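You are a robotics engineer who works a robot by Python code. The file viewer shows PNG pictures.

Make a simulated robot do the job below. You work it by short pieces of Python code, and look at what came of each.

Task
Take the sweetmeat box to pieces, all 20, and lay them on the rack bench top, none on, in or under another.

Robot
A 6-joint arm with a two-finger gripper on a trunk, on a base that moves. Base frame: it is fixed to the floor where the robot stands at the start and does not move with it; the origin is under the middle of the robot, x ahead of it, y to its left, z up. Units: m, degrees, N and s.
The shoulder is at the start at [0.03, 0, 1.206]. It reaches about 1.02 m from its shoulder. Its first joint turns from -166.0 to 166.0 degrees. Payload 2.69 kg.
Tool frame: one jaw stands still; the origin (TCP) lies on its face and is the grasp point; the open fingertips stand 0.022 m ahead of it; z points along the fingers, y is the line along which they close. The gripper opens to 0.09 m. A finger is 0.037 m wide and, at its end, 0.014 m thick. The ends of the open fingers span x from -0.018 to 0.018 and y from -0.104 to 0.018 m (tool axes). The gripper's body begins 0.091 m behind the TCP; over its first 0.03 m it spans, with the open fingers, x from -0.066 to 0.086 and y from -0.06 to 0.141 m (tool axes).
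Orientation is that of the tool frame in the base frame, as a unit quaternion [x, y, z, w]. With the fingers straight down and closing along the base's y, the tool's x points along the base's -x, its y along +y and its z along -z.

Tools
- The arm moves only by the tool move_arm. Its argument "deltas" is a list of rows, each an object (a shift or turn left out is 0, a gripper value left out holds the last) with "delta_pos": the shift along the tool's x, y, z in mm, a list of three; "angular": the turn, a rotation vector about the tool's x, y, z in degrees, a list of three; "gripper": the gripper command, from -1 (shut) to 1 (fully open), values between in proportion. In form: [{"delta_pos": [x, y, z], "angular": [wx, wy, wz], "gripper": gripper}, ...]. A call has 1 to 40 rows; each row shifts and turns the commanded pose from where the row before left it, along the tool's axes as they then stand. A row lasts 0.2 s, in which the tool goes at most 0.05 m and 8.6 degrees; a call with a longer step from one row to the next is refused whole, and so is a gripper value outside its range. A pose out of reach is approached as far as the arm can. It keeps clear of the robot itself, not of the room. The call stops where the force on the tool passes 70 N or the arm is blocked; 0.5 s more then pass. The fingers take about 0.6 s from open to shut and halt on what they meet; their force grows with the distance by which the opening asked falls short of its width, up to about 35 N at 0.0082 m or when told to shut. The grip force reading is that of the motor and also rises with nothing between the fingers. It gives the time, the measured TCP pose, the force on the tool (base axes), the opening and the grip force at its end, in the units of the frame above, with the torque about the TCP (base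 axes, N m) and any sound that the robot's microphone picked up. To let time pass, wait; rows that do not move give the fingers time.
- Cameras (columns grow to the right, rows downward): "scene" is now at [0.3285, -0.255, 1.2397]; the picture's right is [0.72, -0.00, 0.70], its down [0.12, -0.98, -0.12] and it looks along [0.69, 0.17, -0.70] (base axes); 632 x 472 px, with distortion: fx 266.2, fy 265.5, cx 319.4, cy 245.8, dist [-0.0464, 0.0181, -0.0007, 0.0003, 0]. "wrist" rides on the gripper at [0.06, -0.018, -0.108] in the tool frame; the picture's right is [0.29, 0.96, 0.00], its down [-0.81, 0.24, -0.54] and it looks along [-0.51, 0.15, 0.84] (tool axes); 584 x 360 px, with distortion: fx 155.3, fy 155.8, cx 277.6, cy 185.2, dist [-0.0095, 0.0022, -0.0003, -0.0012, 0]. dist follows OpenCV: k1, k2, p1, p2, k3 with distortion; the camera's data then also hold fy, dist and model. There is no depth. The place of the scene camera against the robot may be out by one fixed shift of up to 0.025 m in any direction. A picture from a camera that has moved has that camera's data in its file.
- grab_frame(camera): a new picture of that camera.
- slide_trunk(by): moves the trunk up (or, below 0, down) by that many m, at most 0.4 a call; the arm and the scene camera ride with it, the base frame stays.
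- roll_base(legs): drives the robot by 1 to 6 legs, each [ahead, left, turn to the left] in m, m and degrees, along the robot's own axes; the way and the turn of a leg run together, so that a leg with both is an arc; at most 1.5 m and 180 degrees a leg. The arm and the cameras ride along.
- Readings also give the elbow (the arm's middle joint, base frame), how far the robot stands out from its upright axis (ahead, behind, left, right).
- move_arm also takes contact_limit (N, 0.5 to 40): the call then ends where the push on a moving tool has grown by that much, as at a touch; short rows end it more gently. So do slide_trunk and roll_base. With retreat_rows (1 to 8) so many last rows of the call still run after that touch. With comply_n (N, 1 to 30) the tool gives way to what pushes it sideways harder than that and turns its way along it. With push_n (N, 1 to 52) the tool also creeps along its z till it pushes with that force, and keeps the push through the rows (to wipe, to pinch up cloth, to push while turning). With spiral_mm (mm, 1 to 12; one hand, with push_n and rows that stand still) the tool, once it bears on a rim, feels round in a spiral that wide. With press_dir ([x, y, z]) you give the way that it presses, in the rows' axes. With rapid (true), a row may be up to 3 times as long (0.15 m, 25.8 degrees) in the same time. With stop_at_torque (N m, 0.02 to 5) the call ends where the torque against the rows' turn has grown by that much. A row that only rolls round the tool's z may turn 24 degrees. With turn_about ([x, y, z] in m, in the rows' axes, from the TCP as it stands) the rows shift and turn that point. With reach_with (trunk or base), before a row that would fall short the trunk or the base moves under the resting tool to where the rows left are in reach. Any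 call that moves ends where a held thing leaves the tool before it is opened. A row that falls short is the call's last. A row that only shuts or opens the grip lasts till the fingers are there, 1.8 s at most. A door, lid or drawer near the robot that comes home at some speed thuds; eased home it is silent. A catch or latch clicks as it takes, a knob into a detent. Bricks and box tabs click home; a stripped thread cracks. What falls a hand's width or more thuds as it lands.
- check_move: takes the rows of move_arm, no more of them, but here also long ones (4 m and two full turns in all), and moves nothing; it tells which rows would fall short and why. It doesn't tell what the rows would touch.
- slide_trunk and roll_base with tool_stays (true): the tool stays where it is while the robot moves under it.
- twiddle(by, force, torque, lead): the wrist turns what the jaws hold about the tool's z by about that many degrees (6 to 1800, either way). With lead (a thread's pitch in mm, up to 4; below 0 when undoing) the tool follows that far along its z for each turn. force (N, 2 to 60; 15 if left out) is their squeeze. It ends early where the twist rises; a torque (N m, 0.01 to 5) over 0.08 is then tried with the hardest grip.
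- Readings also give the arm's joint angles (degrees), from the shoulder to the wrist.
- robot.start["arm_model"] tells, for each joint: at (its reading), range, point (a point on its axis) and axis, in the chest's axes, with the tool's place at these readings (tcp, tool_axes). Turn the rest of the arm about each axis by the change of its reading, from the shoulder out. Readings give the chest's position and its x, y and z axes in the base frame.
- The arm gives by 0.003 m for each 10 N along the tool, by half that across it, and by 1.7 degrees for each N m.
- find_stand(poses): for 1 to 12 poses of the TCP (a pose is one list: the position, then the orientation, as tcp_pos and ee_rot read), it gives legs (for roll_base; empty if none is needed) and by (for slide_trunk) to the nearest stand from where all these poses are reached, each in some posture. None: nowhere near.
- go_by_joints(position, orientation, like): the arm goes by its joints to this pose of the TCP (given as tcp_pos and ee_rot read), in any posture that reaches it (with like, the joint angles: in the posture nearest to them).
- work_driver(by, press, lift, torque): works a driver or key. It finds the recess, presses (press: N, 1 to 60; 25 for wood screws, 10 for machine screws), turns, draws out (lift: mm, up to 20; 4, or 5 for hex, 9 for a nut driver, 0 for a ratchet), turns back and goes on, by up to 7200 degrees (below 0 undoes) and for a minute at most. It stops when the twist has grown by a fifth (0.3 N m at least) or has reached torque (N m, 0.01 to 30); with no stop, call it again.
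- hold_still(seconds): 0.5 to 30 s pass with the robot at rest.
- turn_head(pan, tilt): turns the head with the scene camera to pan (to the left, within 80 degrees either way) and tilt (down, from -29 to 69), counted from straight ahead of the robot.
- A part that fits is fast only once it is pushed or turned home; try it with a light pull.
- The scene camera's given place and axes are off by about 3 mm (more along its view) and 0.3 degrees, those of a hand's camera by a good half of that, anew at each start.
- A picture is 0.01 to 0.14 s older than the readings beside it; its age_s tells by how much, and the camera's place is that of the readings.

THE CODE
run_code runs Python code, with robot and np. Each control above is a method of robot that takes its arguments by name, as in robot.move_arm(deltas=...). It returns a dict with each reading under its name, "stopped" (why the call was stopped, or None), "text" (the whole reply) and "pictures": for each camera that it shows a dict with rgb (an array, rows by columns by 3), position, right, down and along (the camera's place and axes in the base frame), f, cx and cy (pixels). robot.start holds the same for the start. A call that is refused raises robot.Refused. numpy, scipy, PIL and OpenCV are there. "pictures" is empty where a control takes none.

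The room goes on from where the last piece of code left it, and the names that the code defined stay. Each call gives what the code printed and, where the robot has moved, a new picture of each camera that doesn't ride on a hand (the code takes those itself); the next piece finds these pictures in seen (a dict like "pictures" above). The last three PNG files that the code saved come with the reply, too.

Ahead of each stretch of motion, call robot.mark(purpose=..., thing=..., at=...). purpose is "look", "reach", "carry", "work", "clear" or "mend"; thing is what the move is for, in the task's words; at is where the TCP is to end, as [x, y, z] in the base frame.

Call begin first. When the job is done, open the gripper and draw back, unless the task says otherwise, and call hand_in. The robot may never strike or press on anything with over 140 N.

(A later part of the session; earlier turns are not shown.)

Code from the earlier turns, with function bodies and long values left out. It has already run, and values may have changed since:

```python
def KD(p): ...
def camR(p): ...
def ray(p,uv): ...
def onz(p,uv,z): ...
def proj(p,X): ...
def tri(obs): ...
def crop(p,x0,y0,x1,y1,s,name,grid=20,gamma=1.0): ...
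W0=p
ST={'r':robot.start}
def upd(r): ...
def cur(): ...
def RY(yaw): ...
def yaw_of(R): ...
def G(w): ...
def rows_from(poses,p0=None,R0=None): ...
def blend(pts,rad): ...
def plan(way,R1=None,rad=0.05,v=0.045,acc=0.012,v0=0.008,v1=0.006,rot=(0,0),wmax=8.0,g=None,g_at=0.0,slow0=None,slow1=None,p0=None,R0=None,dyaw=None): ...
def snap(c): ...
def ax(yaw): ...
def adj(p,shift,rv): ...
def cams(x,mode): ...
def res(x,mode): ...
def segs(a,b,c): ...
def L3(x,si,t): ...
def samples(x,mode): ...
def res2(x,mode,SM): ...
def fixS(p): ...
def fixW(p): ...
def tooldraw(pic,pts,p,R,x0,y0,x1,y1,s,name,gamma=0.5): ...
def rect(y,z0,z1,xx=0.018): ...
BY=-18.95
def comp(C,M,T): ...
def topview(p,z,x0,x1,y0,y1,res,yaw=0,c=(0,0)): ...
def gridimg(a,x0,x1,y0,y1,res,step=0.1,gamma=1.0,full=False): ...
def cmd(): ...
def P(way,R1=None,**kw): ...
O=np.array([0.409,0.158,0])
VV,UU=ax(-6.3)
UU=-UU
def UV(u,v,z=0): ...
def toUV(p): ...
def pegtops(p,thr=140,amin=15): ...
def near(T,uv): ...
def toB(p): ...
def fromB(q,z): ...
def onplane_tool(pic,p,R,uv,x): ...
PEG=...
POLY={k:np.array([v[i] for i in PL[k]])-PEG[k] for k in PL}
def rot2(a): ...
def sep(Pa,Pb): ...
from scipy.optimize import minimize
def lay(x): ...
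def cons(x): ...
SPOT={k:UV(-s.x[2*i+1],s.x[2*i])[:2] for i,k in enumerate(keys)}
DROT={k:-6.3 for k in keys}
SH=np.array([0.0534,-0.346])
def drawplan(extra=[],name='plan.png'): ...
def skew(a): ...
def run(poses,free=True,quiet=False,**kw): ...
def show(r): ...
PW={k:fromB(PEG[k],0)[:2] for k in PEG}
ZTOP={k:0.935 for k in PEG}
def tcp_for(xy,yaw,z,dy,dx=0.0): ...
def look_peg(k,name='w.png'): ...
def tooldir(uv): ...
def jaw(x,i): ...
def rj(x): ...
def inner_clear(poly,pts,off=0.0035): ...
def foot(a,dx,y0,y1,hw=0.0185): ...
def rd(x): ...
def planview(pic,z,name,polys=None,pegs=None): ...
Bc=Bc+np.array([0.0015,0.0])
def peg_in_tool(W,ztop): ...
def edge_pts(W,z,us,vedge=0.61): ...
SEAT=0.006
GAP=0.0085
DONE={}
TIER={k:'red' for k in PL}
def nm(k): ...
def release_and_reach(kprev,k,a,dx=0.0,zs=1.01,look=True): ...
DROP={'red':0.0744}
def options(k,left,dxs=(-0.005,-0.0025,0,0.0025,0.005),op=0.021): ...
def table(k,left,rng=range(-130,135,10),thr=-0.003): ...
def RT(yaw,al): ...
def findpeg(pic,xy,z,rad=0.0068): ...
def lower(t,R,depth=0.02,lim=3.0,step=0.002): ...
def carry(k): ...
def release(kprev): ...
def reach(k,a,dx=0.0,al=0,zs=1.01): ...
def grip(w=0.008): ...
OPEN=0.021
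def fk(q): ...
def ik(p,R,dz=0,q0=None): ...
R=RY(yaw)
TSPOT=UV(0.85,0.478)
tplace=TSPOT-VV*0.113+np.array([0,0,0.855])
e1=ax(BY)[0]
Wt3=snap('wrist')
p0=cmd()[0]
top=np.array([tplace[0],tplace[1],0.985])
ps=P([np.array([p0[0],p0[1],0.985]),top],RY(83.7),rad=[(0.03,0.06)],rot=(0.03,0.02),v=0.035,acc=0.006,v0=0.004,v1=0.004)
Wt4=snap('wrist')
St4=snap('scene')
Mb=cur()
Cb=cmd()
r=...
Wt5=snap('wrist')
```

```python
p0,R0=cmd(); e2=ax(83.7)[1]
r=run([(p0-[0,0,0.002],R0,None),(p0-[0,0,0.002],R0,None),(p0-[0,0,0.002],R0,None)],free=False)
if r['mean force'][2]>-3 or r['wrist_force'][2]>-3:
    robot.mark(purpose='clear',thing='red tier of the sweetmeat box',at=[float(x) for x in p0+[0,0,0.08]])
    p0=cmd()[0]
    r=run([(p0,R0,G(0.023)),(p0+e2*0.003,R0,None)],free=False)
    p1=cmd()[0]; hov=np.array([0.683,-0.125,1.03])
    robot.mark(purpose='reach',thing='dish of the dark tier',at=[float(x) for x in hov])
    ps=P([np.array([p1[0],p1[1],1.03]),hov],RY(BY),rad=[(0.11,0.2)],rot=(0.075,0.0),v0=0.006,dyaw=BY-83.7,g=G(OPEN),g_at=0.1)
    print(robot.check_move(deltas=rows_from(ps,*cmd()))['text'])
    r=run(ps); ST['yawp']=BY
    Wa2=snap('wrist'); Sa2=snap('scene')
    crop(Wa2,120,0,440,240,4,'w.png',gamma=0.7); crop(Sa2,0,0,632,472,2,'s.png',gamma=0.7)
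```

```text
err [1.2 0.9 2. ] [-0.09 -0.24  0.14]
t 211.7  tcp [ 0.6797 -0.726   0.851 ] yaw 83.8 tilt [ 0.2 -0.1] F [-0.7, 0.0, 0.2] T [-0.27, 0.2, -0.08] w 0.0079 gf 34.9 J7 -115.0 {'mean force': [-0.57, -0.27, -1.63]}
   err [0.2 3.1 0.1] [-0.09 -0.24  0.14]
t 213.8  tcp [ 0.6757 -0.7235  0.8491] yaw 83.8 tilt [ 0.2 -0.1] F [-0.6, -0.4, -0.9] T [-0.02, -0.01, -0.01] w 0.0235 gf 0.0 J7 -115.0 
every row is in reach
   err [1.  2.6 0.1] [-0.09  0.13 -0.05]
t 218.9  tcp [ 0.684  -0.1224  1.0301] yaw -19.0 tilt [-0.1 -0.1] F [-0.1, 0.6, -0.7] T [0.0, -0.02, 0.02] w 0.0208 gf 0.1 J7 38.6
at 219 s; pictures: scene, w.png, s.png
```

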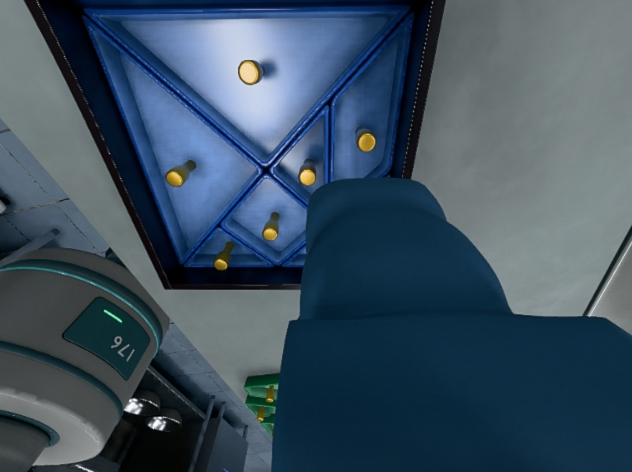

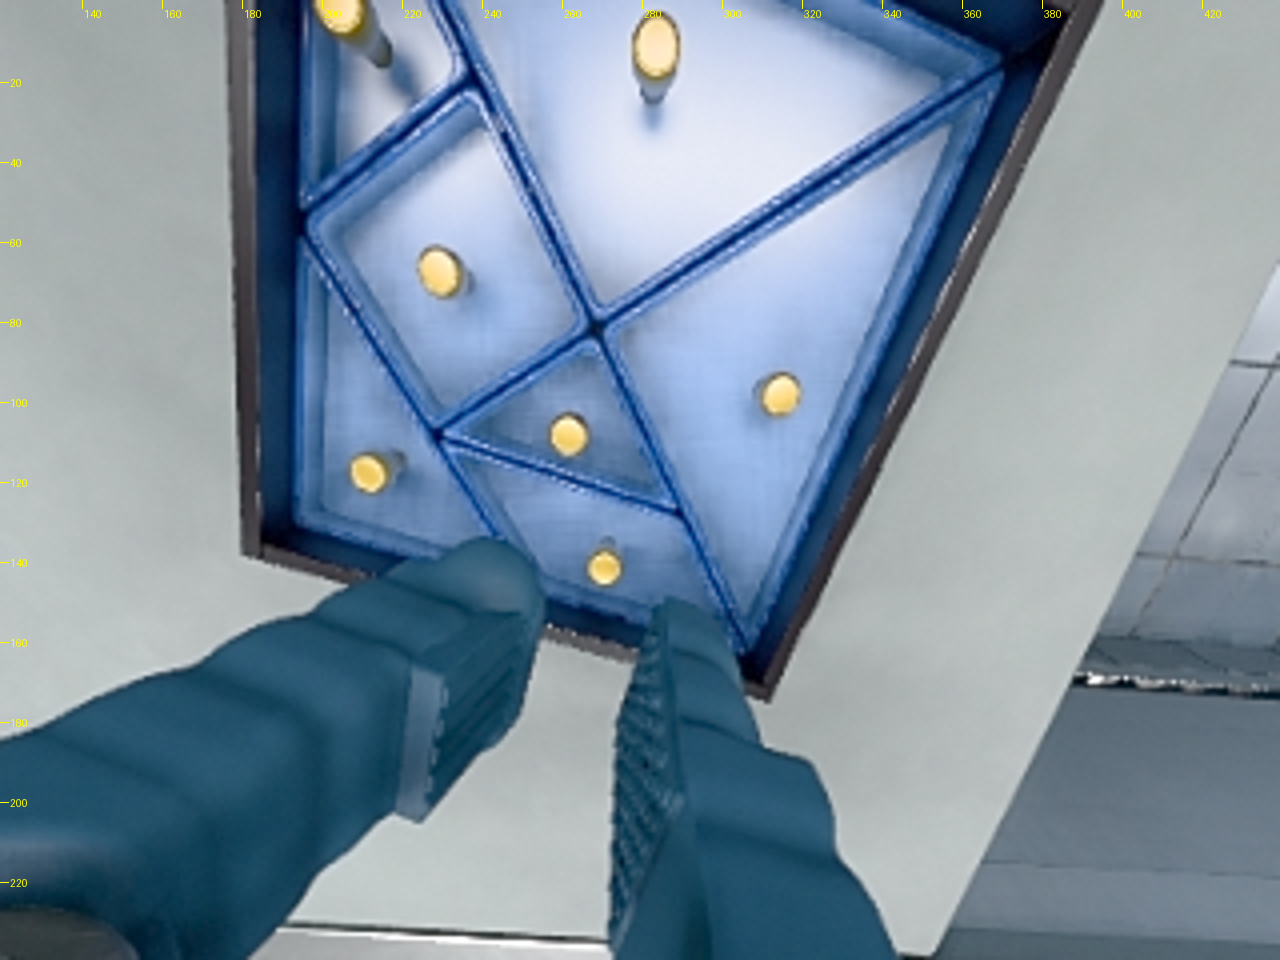

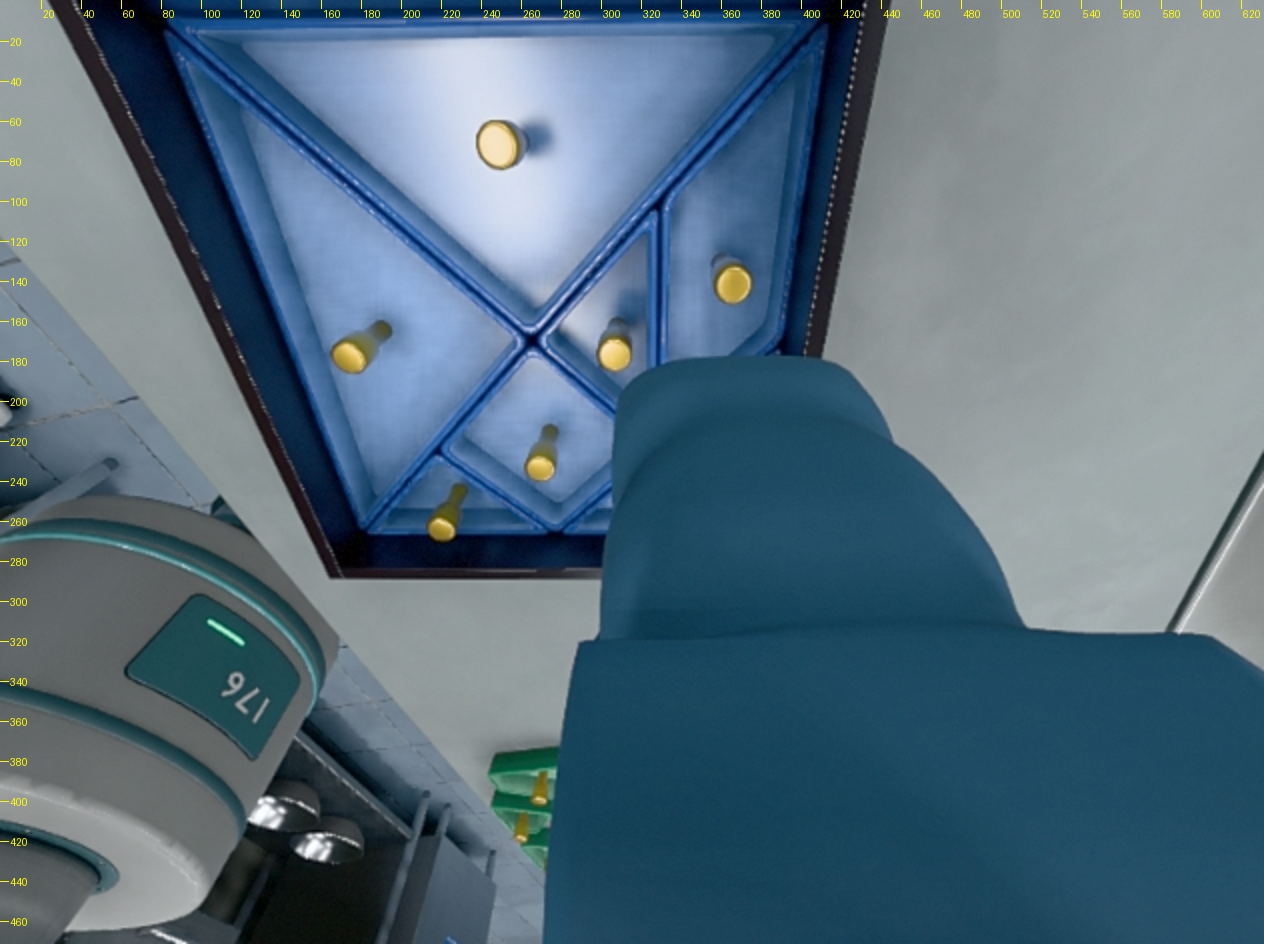

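```python
wa2,sa2=fixW(Wa2),fixS(Sa2)
ow2={'L':(314.4,98),'N':(283.5,11),'Q':(229,67),'S':(261.5,108),'P':(270.5,141),'M':(211.5,117.5)}
os2={'L':(248.3,71.3),'N':(174,177.5),'Q':(269.5,233),'S':(306.8,176),'P':(365.8,141.7),'T':(220.5,264)}
Tw,Ts=pegtops(Wa2),pegtops(Sa2)
for k in 'LNQSP': print(k,tri([(wa2,near(Tw,ow2[k])),(sa2,near(Ts,os2[k]))]))
print('centre junction',tri([(wa2,(268.6,81.5)),(sa2,(265.3,170))]))
print('P/S/L',tri([(wa2,(290,128)),(sa2,(328.7,101.5))]))
for z in (0.882,0.886,0.89):
    print(z,{k:np.round(toB(onz(wa2,near(Tw,v_),z))[0],4).tolist() for k,v_ in ow2.items()})
    print(z,{k:np.round(toB(onz(sa2,v_,z))[0],4).tolist() for k,v_ in os2.items()})
for z in (0.89,0.894,0.898): print('rim',z,toB(onz(wa2,[(311.8,174.7),(179.8,137.8),(175.6,0),(396,0)],z)).round(4).tolist())
planview(wa2,0.866,'a.png'); planview(sa2,0.866,'b.png')
```

```text
L (array([ 0.6386, -0.0668,  0.8832]), [array([ 0.1, -0.1]), array([0.2, 0.2])])
N (array([ 0.5489, -0.1108,  0.8829]), [array([ 0.2, -0.1]), array([0.3, 0.1])])
Q (array([ 0.5989, -0.184 ,  0.8839]), [array([ 0.2, -0.2]), array([0.3, 0.2])])
S (array([ 0.6493, -0.1453,  0.8837]), [array([ 0.1, -0.1]), array([0.3, 0.1])])
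P (array([ 0.6998, -0.1347,  0.8832]), [array([ 0.1, -0.1]), array([0.2, 0.1])])
centre junction (array([ 0.6157, -0.1335,  0.8679]), [array([ 0.1, -0.1]), array([0.3, 0.2])])
P/S/L (array([ 0.6818, -0.1018,  0.87  ]), [array([ 0.1, -0.1]), array([0.2, 0.1])])
0.882 {'L': [-0.0016, 0.0698], 'N': [-0.0724, -0.0013], 'Q': [-0.0009, -0.0549], 'S': [0.0343, -0.0014], 'P': [0.0787, 0.0252], 'M': [0.07, -0.0727]}
0.882 {'L': [-0.0021, 0.0702], 'N': [-0.0735, -0.001], 'Q': [-0.0023, -0.0545], 'S': [0.0335, -0.0009], 'P': [0.0777, 0.0253], 'T': [-0.0555, -0.091]}
0.886 {'L': [-0.0015, 0.0689], 'N': [-0.0712, -0.0011], 'Q': [-0.0009, -0.0538], 'S': [0.0338, -0.0012], 'P': [0.0775, 0.0251], 'M': [0.069, -0.0714]}
0.886 {'L': [-0.0012, 0.0703], 'N': [-0.0712, 0.0005], 'Q': [-0.0013, -0.052], 'S': [0.0337, 0.0006], 'P': [0.0771, 0.0263], 'T': [-0.0536, -0.0877]}
0.89 {'L': [-0.0015, 0.0681], 'N': [-0.0701, -0.0008], 'Q': [-0.0008, -0.0527], 'S': [0.0333, -0.0009], 'P': [0.0763, 0.0249], 'M': [0.0679, -0.07]}
0.89 {'L': [-0.0003, 0.0704], 'N': [-0.0688, 0.002], 'Q': [-0.0004, -0.0494], 'S': [0.0339, 0.0021], 'P': [0.0764, 0.0273], 'T': [-0.0516, -0.0845]}
rim 0.89 [[0.1126, 0.1133], [0.1132, -0.1167], [-0.0435, -0.1169], [-0.1146, 0.1144]]
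rim 0.894 [[0.1109, 0.1117], [0.1114, -0.1146], [-0.0428, -0.1148], [-0.1127, 0.1128]]
rim 0.898 [[0.1091, 0.1102], [0.1096, -0.1126], [-0.0421, -0.1127], [-0.1109, 0.1112]]
at 219 s; pictures: a.png, b.png
```

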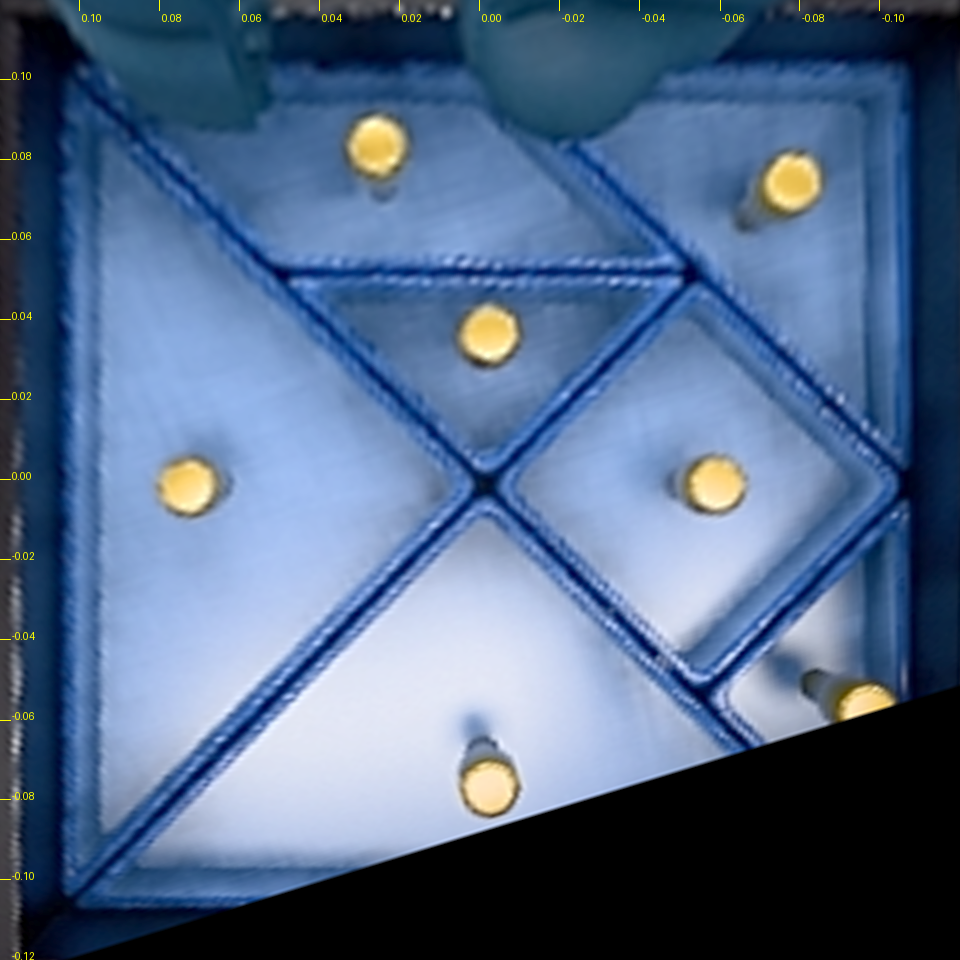

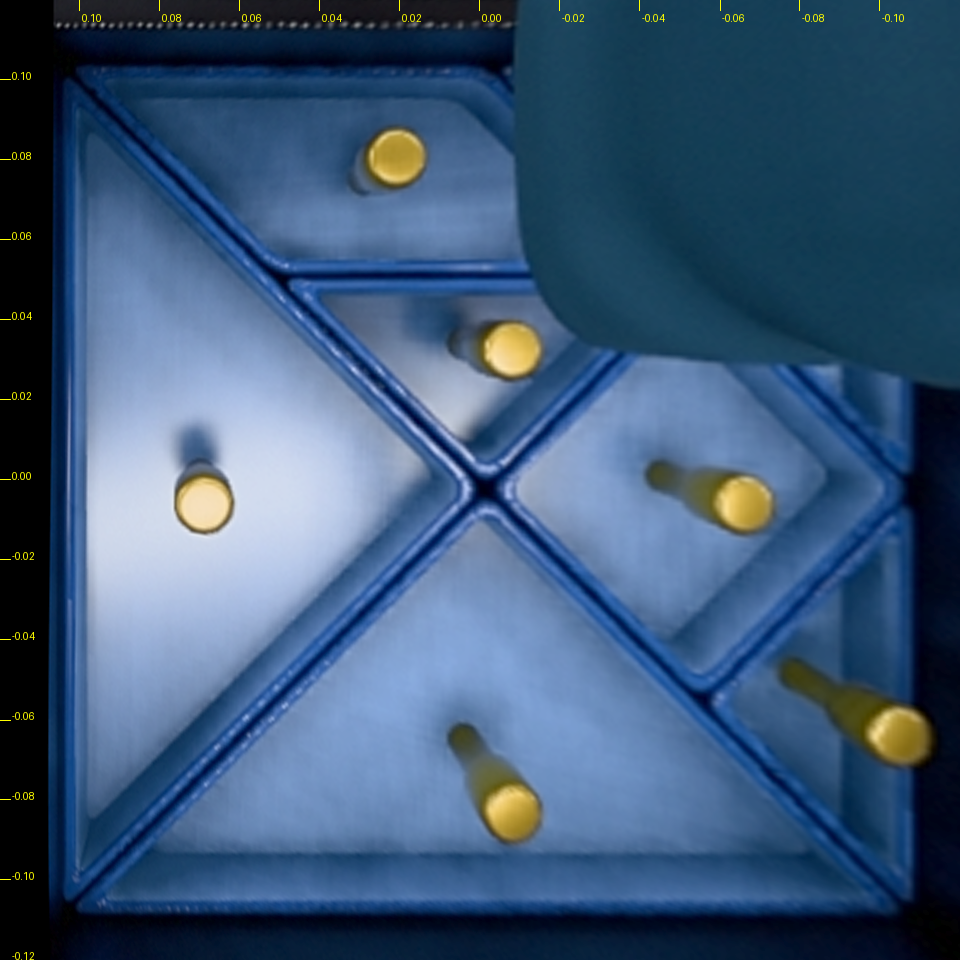

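```python
h=0.105; q=h/2
TG={'L':[(0,0),(h,h),(-h,h)],'N':[(0,0),(-h,h),(-h,-h)],'Q':[(0,0),(-q,-q),(0,-h),(q,-q)],'S':[(0,0),(q,-q),(q,q)],'P':[(q,q),(q,-q),(h,0),(h,h)],'M':[(h,0),(0,-h),(h,-h)],'T':[(0,-h),(-q,-q),(-h,-h)]}
for k,pts in TG.items():
    pts=np.array(pts,float); PEG[k]=pts.mean(0); POLY[k]=pts-PEG[k]; TIER[k]='dark'; ZTOP[k]=0.8855; PW[k]=fromB(PEG[k],0)[:2]
DROP['dark']=0.024
sq=np.array([(1,1),(1,-1),(-1,-1),(-1,1)])*0.113
TC=cur()[0]*0; TC=(np.array([0.6775,-0.7255])+VV[:2]*0.113)
fixed=[sq@rot2(BY).T+Bc, sq@rot2(-6.3).T+TC]+[POLY[k]@rot2(DROT[k]).T+DONE[k] for k in 'ABCDF']
bk=list(TG)
def layb(x,rots): return [POLY[k]@rot2(rots[i]).T+x[2*i:2*i+2] for i,k in enumerate(bk)]
def ptsep(p,Pg):
    e=np.roll(Pg,-1,0)-Pg; n=np.c_[e[:,1],-e[:,0]]; n/=np.linalg.norm(n,axis=1,keepdims=True); n*=np.sign(((Pg-Pg.mean(0))*n).sum(1))[:,None]
    return (p@n.T-(Pg*n).sum(1)).max()
def consb(x,rots):
    L=layb(x,rots); g=x[-1]; c=[sep(L[i],L[j])-g for i in range(7) for j in range(i)]
    for i in range(7):
        c+=[sep(L[i],F)-g for F in fixed]
        vv=(L[i]-O[:2])@VV[:2]; uu=(L[i]-O[:2])@UU[:2]; p=x[2*i:2*i+2]; rr=np.linalg.norm(p-SH)
        c+=[vv.min()-0.03,0.585-vv.max(),uu.min()-0.05,0.745-rr,rr-0.37,ptsep(p,fixed[0])-0.06,ptsep(p,fixed[1])-0.06]
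    return np.array(c)
import time
rng=np.random.default_rng(1); best=[]; t0=time.time()
slots=[(0.45,0.07),(0.57,0.09),(0.50,0.19),(0.56,0.29),(0.47,0.40),(0.62,0.42),(0.36,0.43)]
while time.time()-t0<100:
    rots=-6.3+rng.choice([-90,-45,0,0,45],7); perm=rng.permutation(7)
    x0=np.r_[np.concatenate([UV(*slots[j])[:2] for j in perm]),0.0]
    s=minimize(lambda x:-x[-1],x0,constraints={'type':'ineq','fun':consb,'args':(rots,)},method='SLSQP',options={'maxiter':30,'ftol':1e-4})
    if consb(s.x,rots).min()>-0.001: best.append((s.x[-1]-0.00002*np.abs(rots+6.3).sum(),s.x[-1],rots,s.x))
best.sort(key=lambda b:-b[0]); print(len(best),[(round(b[1],3),(b[2]+6.3).round().tolist()) for b in best[:6]])
_,g,rots,xb=best[0]
for i,k in enumerate(bk): SPOT[k]=xb[2*i:2*i+2]; DROT[k]=float(rots[i]); print(k,toUV(SPOT[k]),DROT[k],np.linalg.norm(SPOT[k]-SH))
for k in DONE: SPOT[k]=DONE[k]
drawplan([(TC,-6.3)])
```

```text
209 [(np.float64(0.041), [45.0, 0.0, 0.0, 0.0, -45.0, -90.0, 45.0]), (np.float64(0.04), [45.0, -45.0, 0.0, 45.0, 0.0, 45.0, 0.0]), (np.float64(0.038), [45.0, 0.0, 0.0, 0.0, 45.0, 45.0, 0.0]), (np.float64(0.039), [0.0, -45.0, -90.0, -45.0, 0.0, 45.0, -45.0]), (np.float64(0.038), [0.0, -90.0, 0.0, -45.0, -45.0, -45.0, 0.0]), (np.float64(0.037), [0.0, -90.0, 45.0, 45.0, 0.0, -45.0, 0.0])]
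L [0.5549 0.2958] 38.7 0.5940858883330182
N [0.4406 0.065 ] -6.3 0.3764875318308336
Q [0.5512 0.1348] -6.3 0.43309914751495704
S [0.4722 0.2011] -6.3 0.5038679326062407
P [0.6002 0.4444] -51.3 0.7450022457396966
M [0.3645 0.4259] -96.3 0.7450000000426757
T [0.47   0.4119] 38.7 0.7135166733656199
at 219 s; pictures: plan.png
```

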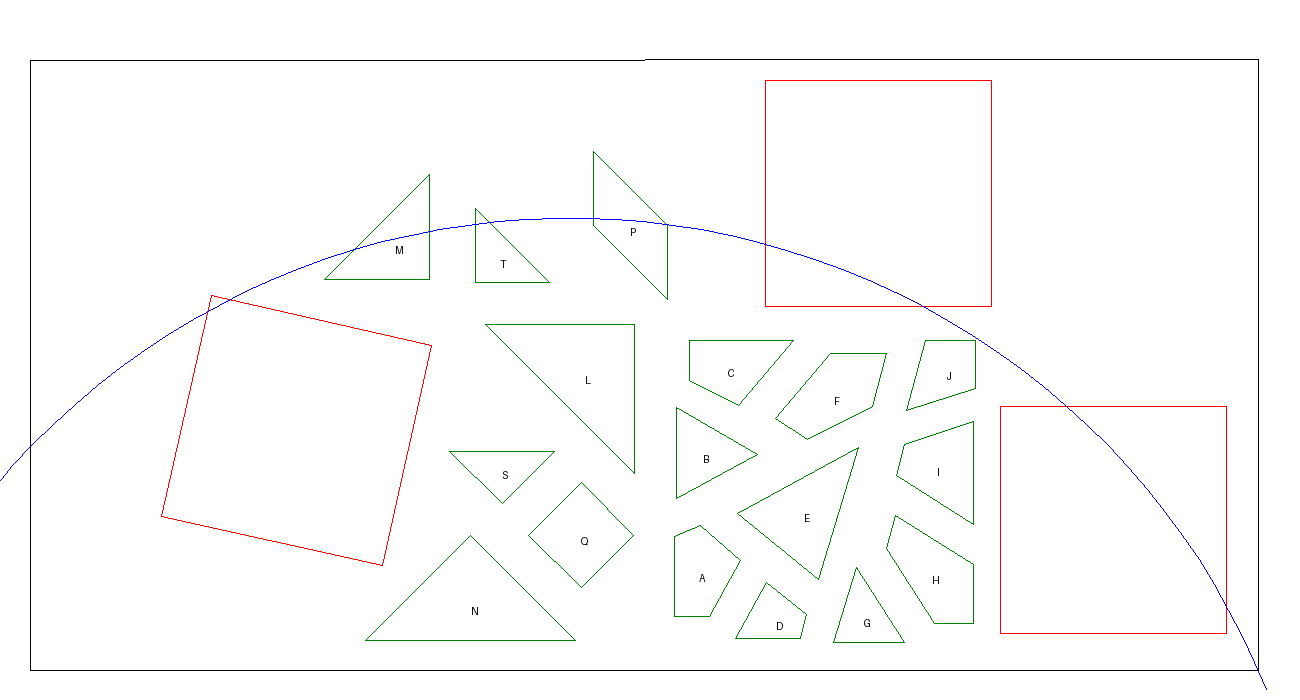

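```python
PICK={'P':(0,-0.002,8),'S':(0,0.0,12),'N':(0,0.0,6),'Q':(-45,0.0,6),'L':(-90,0.0,6),'M':(-90,0.0,6),'T':(-90,-0.004,12)}
res_=[]
for rm in (0,45,90):
    for rt in (0,45):
        rr_=rots.copy(); rr_[bk.index('M')]=-6.3+rm; rr_[bk.index('T')]=-6.3+rt
        s=minimize(lambda x:-x[-1]+0.5*((x-xb)[:-1]**2).sum(),xb,constraints={'type':'ineq','fun':consb,'args':(rr_,)},method='SLSQP',options={'maxiter':60,'ftol':1e-6})
        print(rm,rt,round(s.x[-1],4),round(consb(s.x,rr_).min(),4)); res_.append((s.x[-1]-0.00004*(rm+rt),rr_,s.x))
_,rots2,xb2=max(res_,key=lambda b:b[0])
for i,k in enumerate(bk):
    SPOT[k]=xb2[2*i:2*i+2]; DROT[k]=float(rots2[i]); a,dx,al=PICK[k]
    print(k,toUV(SPOT[k]),DROT[k],ik(tcp_for(SPOT[k],a+DROT[k],0.863,SEAT),RT(a+DROT[k],al),0,[0,45,0,100,0,35,-a-DROT[k]]),ik(tcp_for(SPOT[k],a+DROT[k],0.985,SEAT),RT(a+DROT[k],al),0,[0,45,0,100,0,35,-a-DROT[k]]))
drawplan([(TC,-6.3)])
k='P'; a,dx,al=PICK[k]
t=tcp_for(PW[k],BY+a,ZTOP[k]+0.034,GAP,dx)
robot.mark(purpose='reach',thing=nm(k),at=[float(x) for x in tcp_for(PW[k],BY+a,ZTOP[k],SEAT,dx)])
r=run(P([t+[0,0,0.05],t],RT(BY+a,al),rad=0.04,v=0.035,v1=0.005,rot=(0,0.02)))
ST['next']=(k,a,dx,al); ST['xy'],sc=look_peg(k); Sb2=snap('scene'); Wb2=ST['W']
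for j in 'LSQN':
    o=[]
    for pic in (sa2,fixS(Sb2)):
        xy_,sc,_,_=findpeg(pic,PW[j],0.8855); o.append((pic,proj(pic,[*xy_,0.8855])[0]))
    print(j,'scene',tri(o),sc)
```

```text
0 0 0.0389 -0.0
0 45 0.0389 -0.0
45 0 0.0409 -0.0
45 45 0.0409 -0.0
90 0 0.0387 -0.0
90 45 0.0393 -0.0
L [0.5559 0.2947] 38.7 (array([10., 43.,  0., 97.,  8., 36., 36.]), np.float64(0.0)) (array([10., 33.,  0., 94.,  6., 50., 38.]), np.float64(0.0))
N [0.4406 0.065 ] -6.3 (array([ -6.,  26.,   0., 136.,  19.,  18.,  -6.]), np.float64(0.0)) (array([ -6.,   9.,   0., 132.,  10.,  38.,   4.]), np.float64(0.0))
Q [0.5512 0.1348] -6.3 (array([ 10.,  29.,   0., 127.,  14.,  20.,  28.]), np.float64(0.0)) (array([ 10.,  15.,   0., 124.,   8.,  38.,  35.]), np.float64(0.0))
S [0.4722 0.2011] -6.3 (array([  4.,  36.,   0., 113.,  23.,  32., -17.]), np.float64(0.0)) (array([  4.,  24.,   0., 110.,  17.,  47.,  -9.]), np.float64(0.0))
P [0.6002 0.4444] -51.3 (array([13., 63.,  0., 56.,  8., 56., 34.]), np.float64(0.0)) (array([13., 55.,  0., 52.,  7., 68., 36.]), np.float64(0.0))
M [0.3559 0.4184] 38.7 (array([-7., 62.,  0., 58.,  4., 55., 56.]), np.float64(0.0)) (array([-7., 54.,  0., 54.,  4., 67., 57.]), np.float64(0.0))
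T [0.479  0.4376] -6.3 (array([ 1., 57.,  0., 68., -1., 43., 96.]), np.float64(0.0)) (array([ 2., 49.,  0., 64., -1., 55., 95.]), np.float64(0.0))
   err [-0.7  0.7  1.7] [-0.06  0.18  0.04]
t 220.6  tcp [ 0.7008 -0.1246  0.9212] yaw -18.9 tilt [2.4 7.5] F [0.1, 0.2, 0.4] T [0.03, 0.01, 0.01] w 0.0208 gf 0.1 J7 30.5 
peg P [ 0.699  -0.1343] shift [-1.6 -0.4] score 96
L scene (array([ 0.6392, -0.0667,  0.8867]), [array([-0. , -0.2]), array([0.1, 0.4])]) 98.7290406238811
S scene (array([ 0.6496, -0.1442,  0.8869]), [array([0.1, 0.1]), array([-0.2, -0.1])]) 98.92062061891738
Q scene (array([ 0.5997, -0.1822,  0.8872]), [array([0.1, 0.1]), array([-0.1, -0.1])]) 97.45399597631517
N scene (array([ 0.5514, -0.1099,  0.8879]), [array([-0., -0.]), array([0., 0.])]) 97.5628990113742
at 221 s; pictures: scene, plan.png, w.png
```

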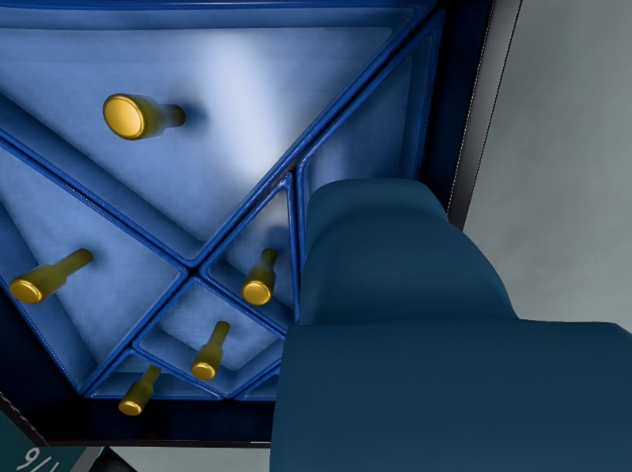

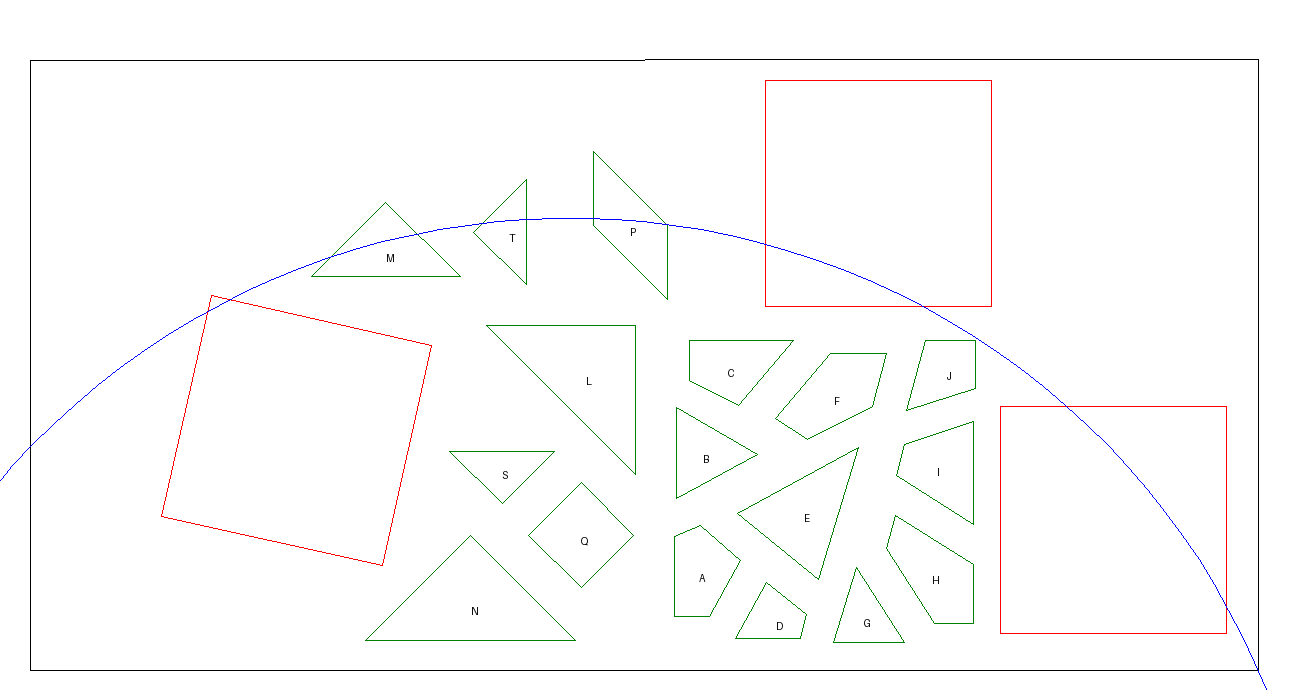

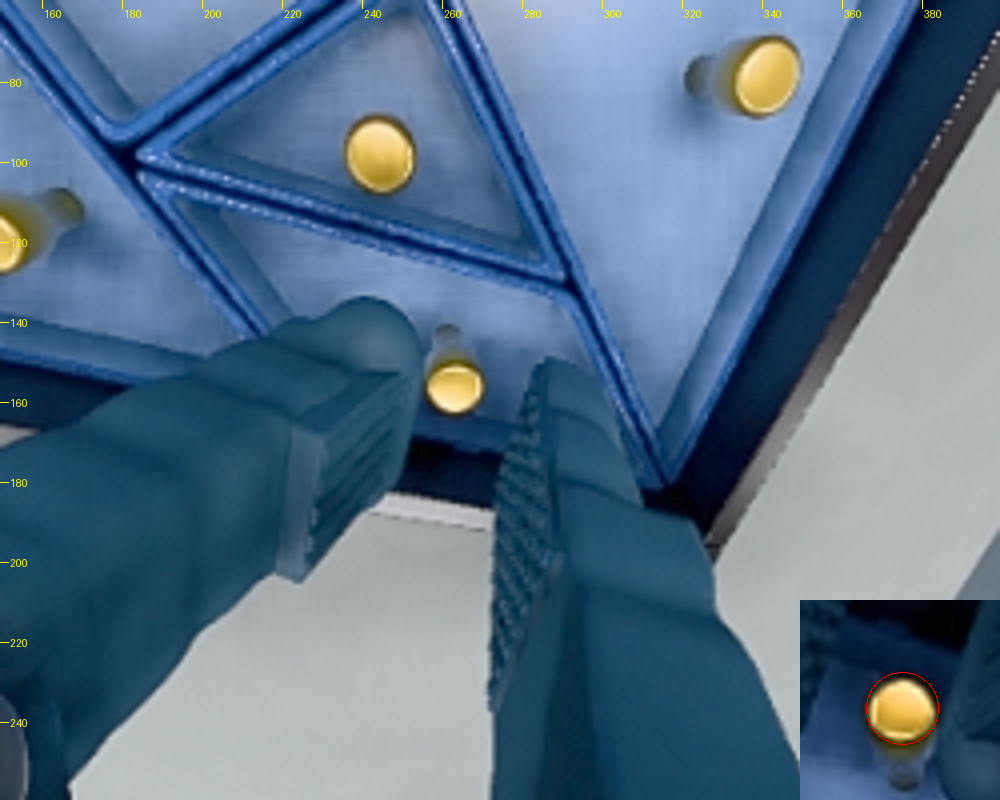

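```python
for k in bk: ZTOP[k]=0.886; PW[k]=PW[k]+[-0.001,0]
DROP['dark']=0.0245
ok=grip(); print(ok)
if ok: ok=carry('P'); print(ok)
if ok: release('P'); reach('S',*PICK['S'],zs=0.955)
```

```text
err [-2.1  0.9  1.2] [-0.06  0.18  0.04]
t 222.6  tcp [ 0.6987 -0.1251  0.8892] yaw -18.9 tilt [2.4 7.5] F [0.0, -0.3, -0.1] T [-0.02, 0.0, -0.03] w 0.0208 gf 0.1 J7 29.9 
   err [-1.2  0.6  0.7] [-0.14 -0.27  0.  ]
t 223.3  tcp [ 0.6988 -0.1277  0.8887] yaw -18.9 tilt [2.9 7.4] F [-0.6, -1.4, 0.7] T [0.02, 0.04, 0.0] w 0.0122 gf 17.8 J7 29.9 
True
   err [ 0.9 -0.2  1. ] [0.01 0.01 0.12]
t 227.7  tcp [ 0.7892 -0.4823  0.8742] yaw -51.2 tilt [6.2 5. ] F [-0.1, 0.5, -1.1] T [0.01, 0.02, -0.01] w 0.0122 gf 17.3 J7 34.8 
t 229.6 | STOP stopped in row 7: the force on the tool changed by as much as was aske tcp [ 0.7885 -0.4828  0.8639] yaw -51.2 tilt [6.2 5. ] F [-1.2, 0.3, 0.1] T [-0.01, 0.0, 0.01] w 0.0122 gf 16.9 J7 34.6 
drop 0.0248
True
   err [-0.5  0.1 -2.2] [ 0.1  -0.03  0.31]
t 233.8  tcp [ 0.652  -0.1364  0.9178] yaw -18.6 tilt [ 3.8 11.4] F [-0.2, 0.8, -0.3] T [0.03, -0.03, 0.01] w 0.0211 gf 0.0 J7 23.7 
peg S [ 0.6489 -0.146 ] shift [-0.8 -1.4] score 96
at 234 s; pictures: scene, g.png, p.png, w.png
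```

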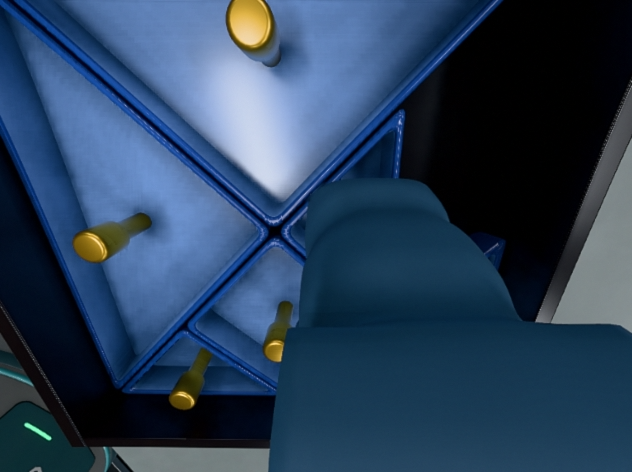

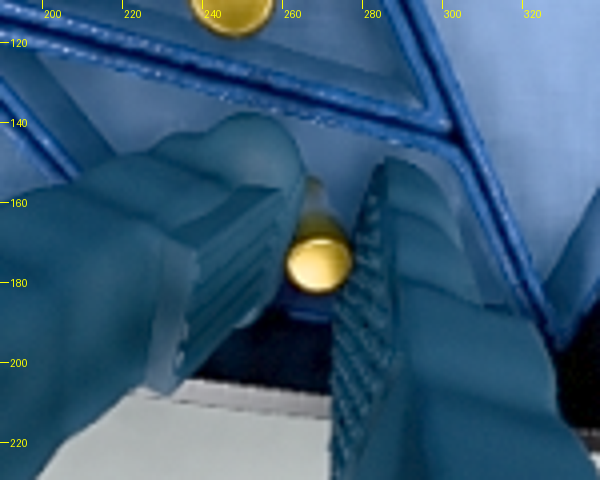

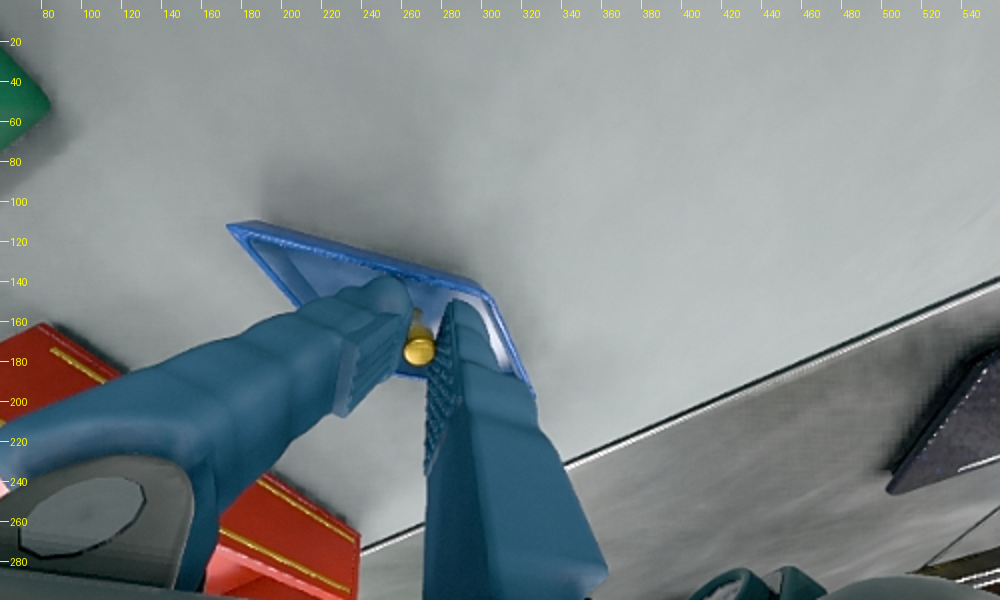

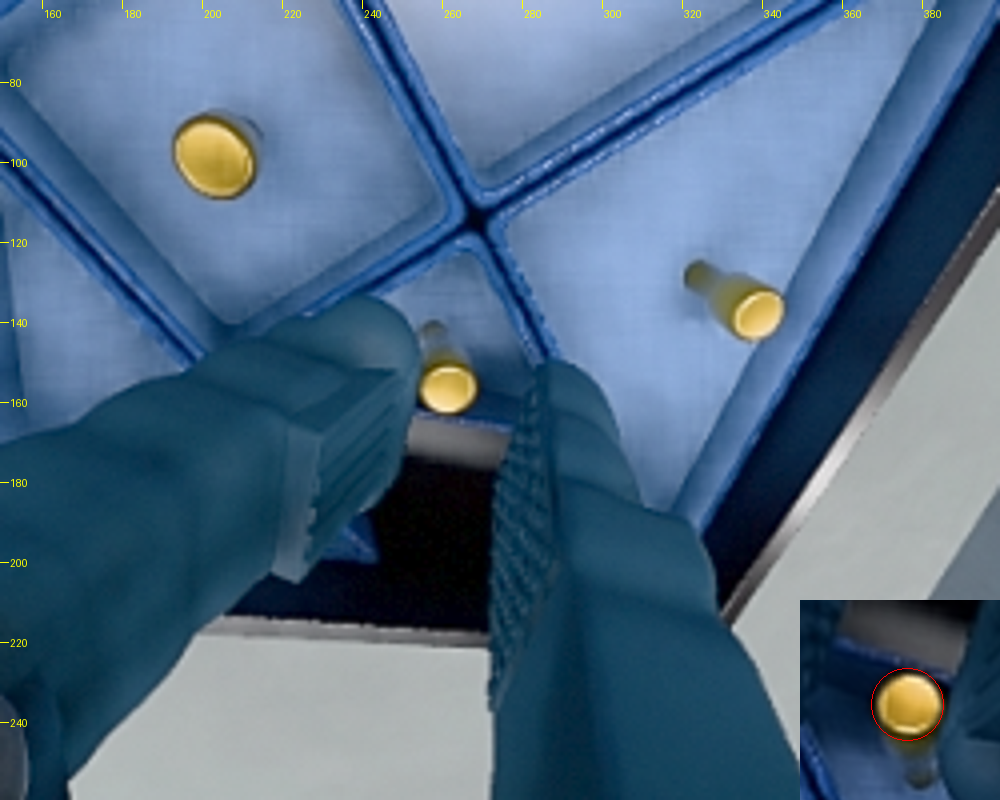

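```python
ok=grip(); print(ok)
if ok: ok=carry('S'); print(ok)
if ok: release('S'); reach('N',*PICK['N'],zs=0.955)
```

```text
err [0.8 0.2 1.7] [-0.01 -0.01  0.31]
t 235.7  tcp [ 0.6534 -0.1381  0.8897] yaw -18.6 tilt [ 3.8 11.3] F [1.0, 0.5, -0.1] T [-0.02, -0.02, -0.01] w 0.0211 gf 0.1 J7 22.3 
   err [0. 0. 0.] [-0.01  0.01  0.2 ]
t 236.8  tcp [ 0.6518 -0.1406  0.888 ] yaw -18.8 tilt [ 3.8 11.3] F [0.6, 0.4, 0.9] T [-0.03, 0.03, 0.02] w 0.0124 gf 17.9 J7 22.1 
True
   err [ 0.5  1.4 -0.6] [-0.04  0.09 -0.03]
t 240.4  tcp [ 0.5583 -0.326   0.8719] yaw -6.3 tilt [ 1.2 11.8] F [-0.8, 0.3, 0.1] T [-0.01, -0.01, 0.04] w 0.0124 gf 17.5 J7 -15.8 
t 242.0 | STOP stopped in row 5: the force on the tool changed by as much as was aske tcp [ 0.557  -0.328   0.8663] yaw -6.3 tilt [ 1.2 11.8] F [0.2, 0.1, 0.5] T [-0.04, -0.02, 0.0] w 0.0119 gf 16.7 J7 -16.7 
drop 0.0217
True
   err [-3.1 -1.7 -1.8] [0.05 0.04 0.39]
t 245.5  tcp [ 0.5501 -0.1041  0.9182] yaw -18.6 tilt [1.9 5.7] F [0.2, -0.6, -0.7] T [0.03, 0.02, 0.0] w 0.0211 gf 0.1 J7 37.1 
peg N [ 0.549  -0.1101] shift [-1.4  0.4] score 97
at 246 s; pictures: scene, g.png, p.png, w.png
```

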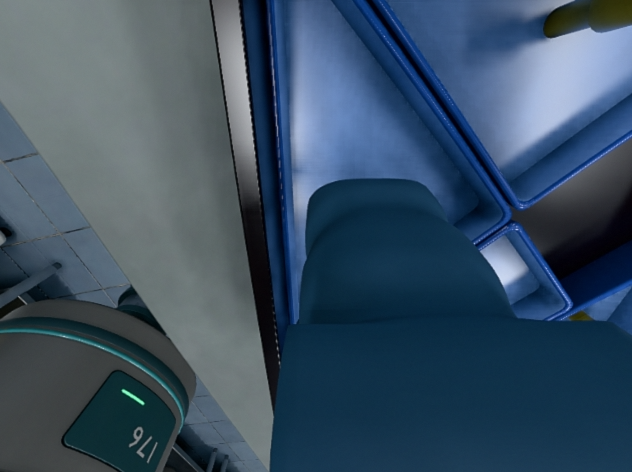

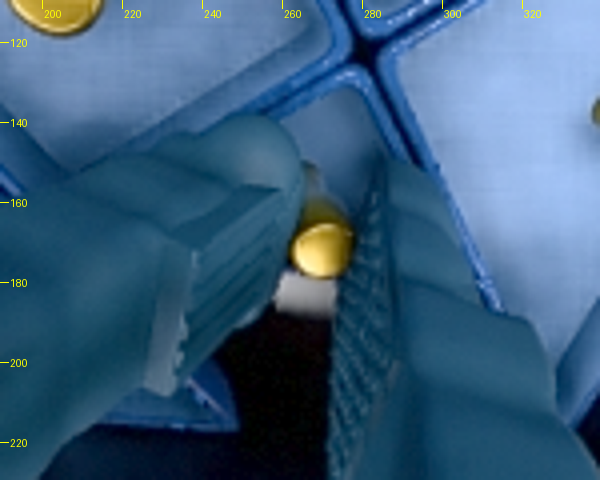

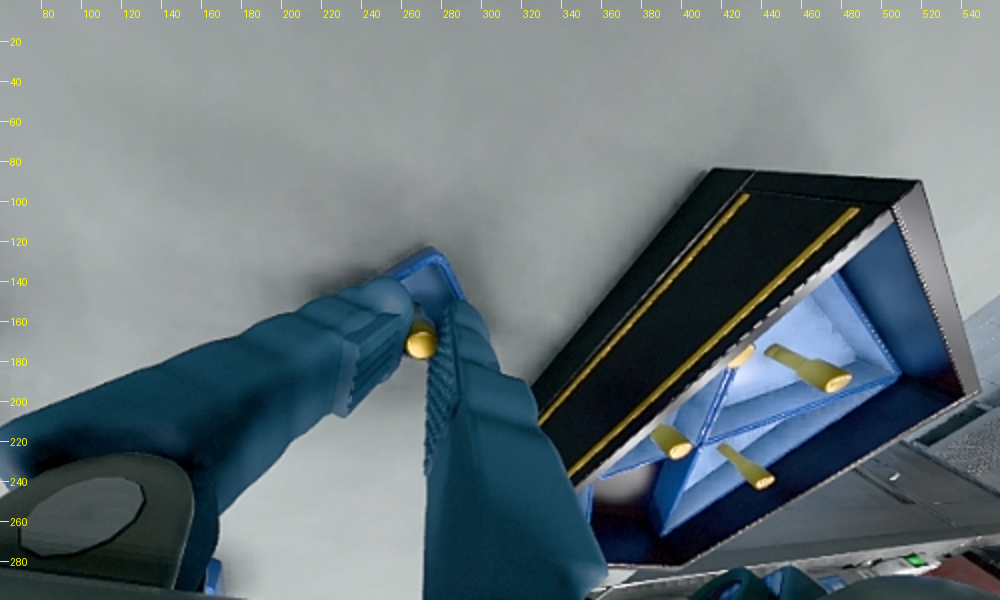

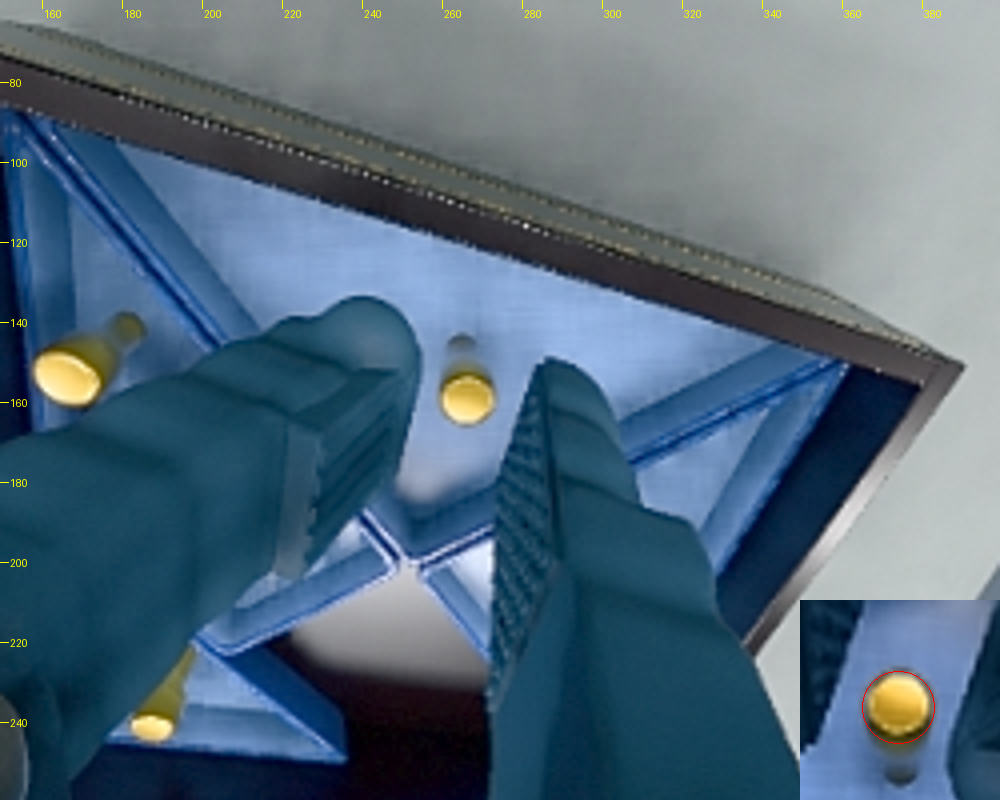

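```python
for k in 'NQLM': PICK[k]=(PICK[k][0],PICK[k][1],0)
ST['next']=('N',0,0.0,0); ZTOP['N']=0.8845
ok=grip(w=0.007); print(ok)
if ok: ok=carry('N'); print(ok)
if ok: release('N'); reach('Q',*PICK['Q'],zs=0.955)
```

```text
err [ 2.5 -0.   1.4] [-0.23  0.04 -0.05]
t 247.8  tcp [ 0.5552 -0.1024  0.8854] yaw -19.0 tilt [-0.  -0.2] F [0.3, -0.6, 0.4] T [-0.03, 0.01, -0.01] w 0.0211 gf 0.2 J7 45.4 
   err [-0.8  0.6  0. ] [0.13 0.09 0.06]
t 249.3  tcp [ 0.5511 -0.1041  0.884 ] yaw -18.9 tilt [-0.1  0.1] F [-0.4, 0.9, 1.3] T [0.06, -0.04, 0.04] w 0.0122 gf 18.9 J7 44.5 
True
   err [ 0.2 -0.1  2.5] [-0.11  0.01  0.11]
t 252.5  tcp [ 0.4261 -0.2812  0.871 ] yaw -6.2 tilt [-0.  -0.1] F [1.3, -0.3, -0.6] T [0.01, -0.02, -0.01] w 0.0122 gf 18.4 J7 17.0 
t 254.3 | STOP stopped in row 7: the force on the tool changed by as much as was aske tcp [ 0.4253 -0.2808  0.8603] yaw -6.4 tilt [-0.1  0. ] F [-0.5, -0.6, -0.7] T [0.0, -0.03, -0.01] w 0.0122 gf 19.0 J7 16.2 
drop 0.0237
True
   err [ 1.4 -0.1  1.2] [ 0.1  -0.06 -0.06]
t 258.1  tcp [ 0.6086 -0.1792  0.9212] yaw -64.0 tilt [0.1 0.1] F [1.1, -0.3, -0.1] T [-0.03, 0.03, -0.01] w 0.0202 gf 0.0 J7 80.8 
peg Q [ 0.6008 -0.1811] shift [1.2 1.8] score 97
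at 258 s; pictures: scene, g.png, p.png, w.png
```

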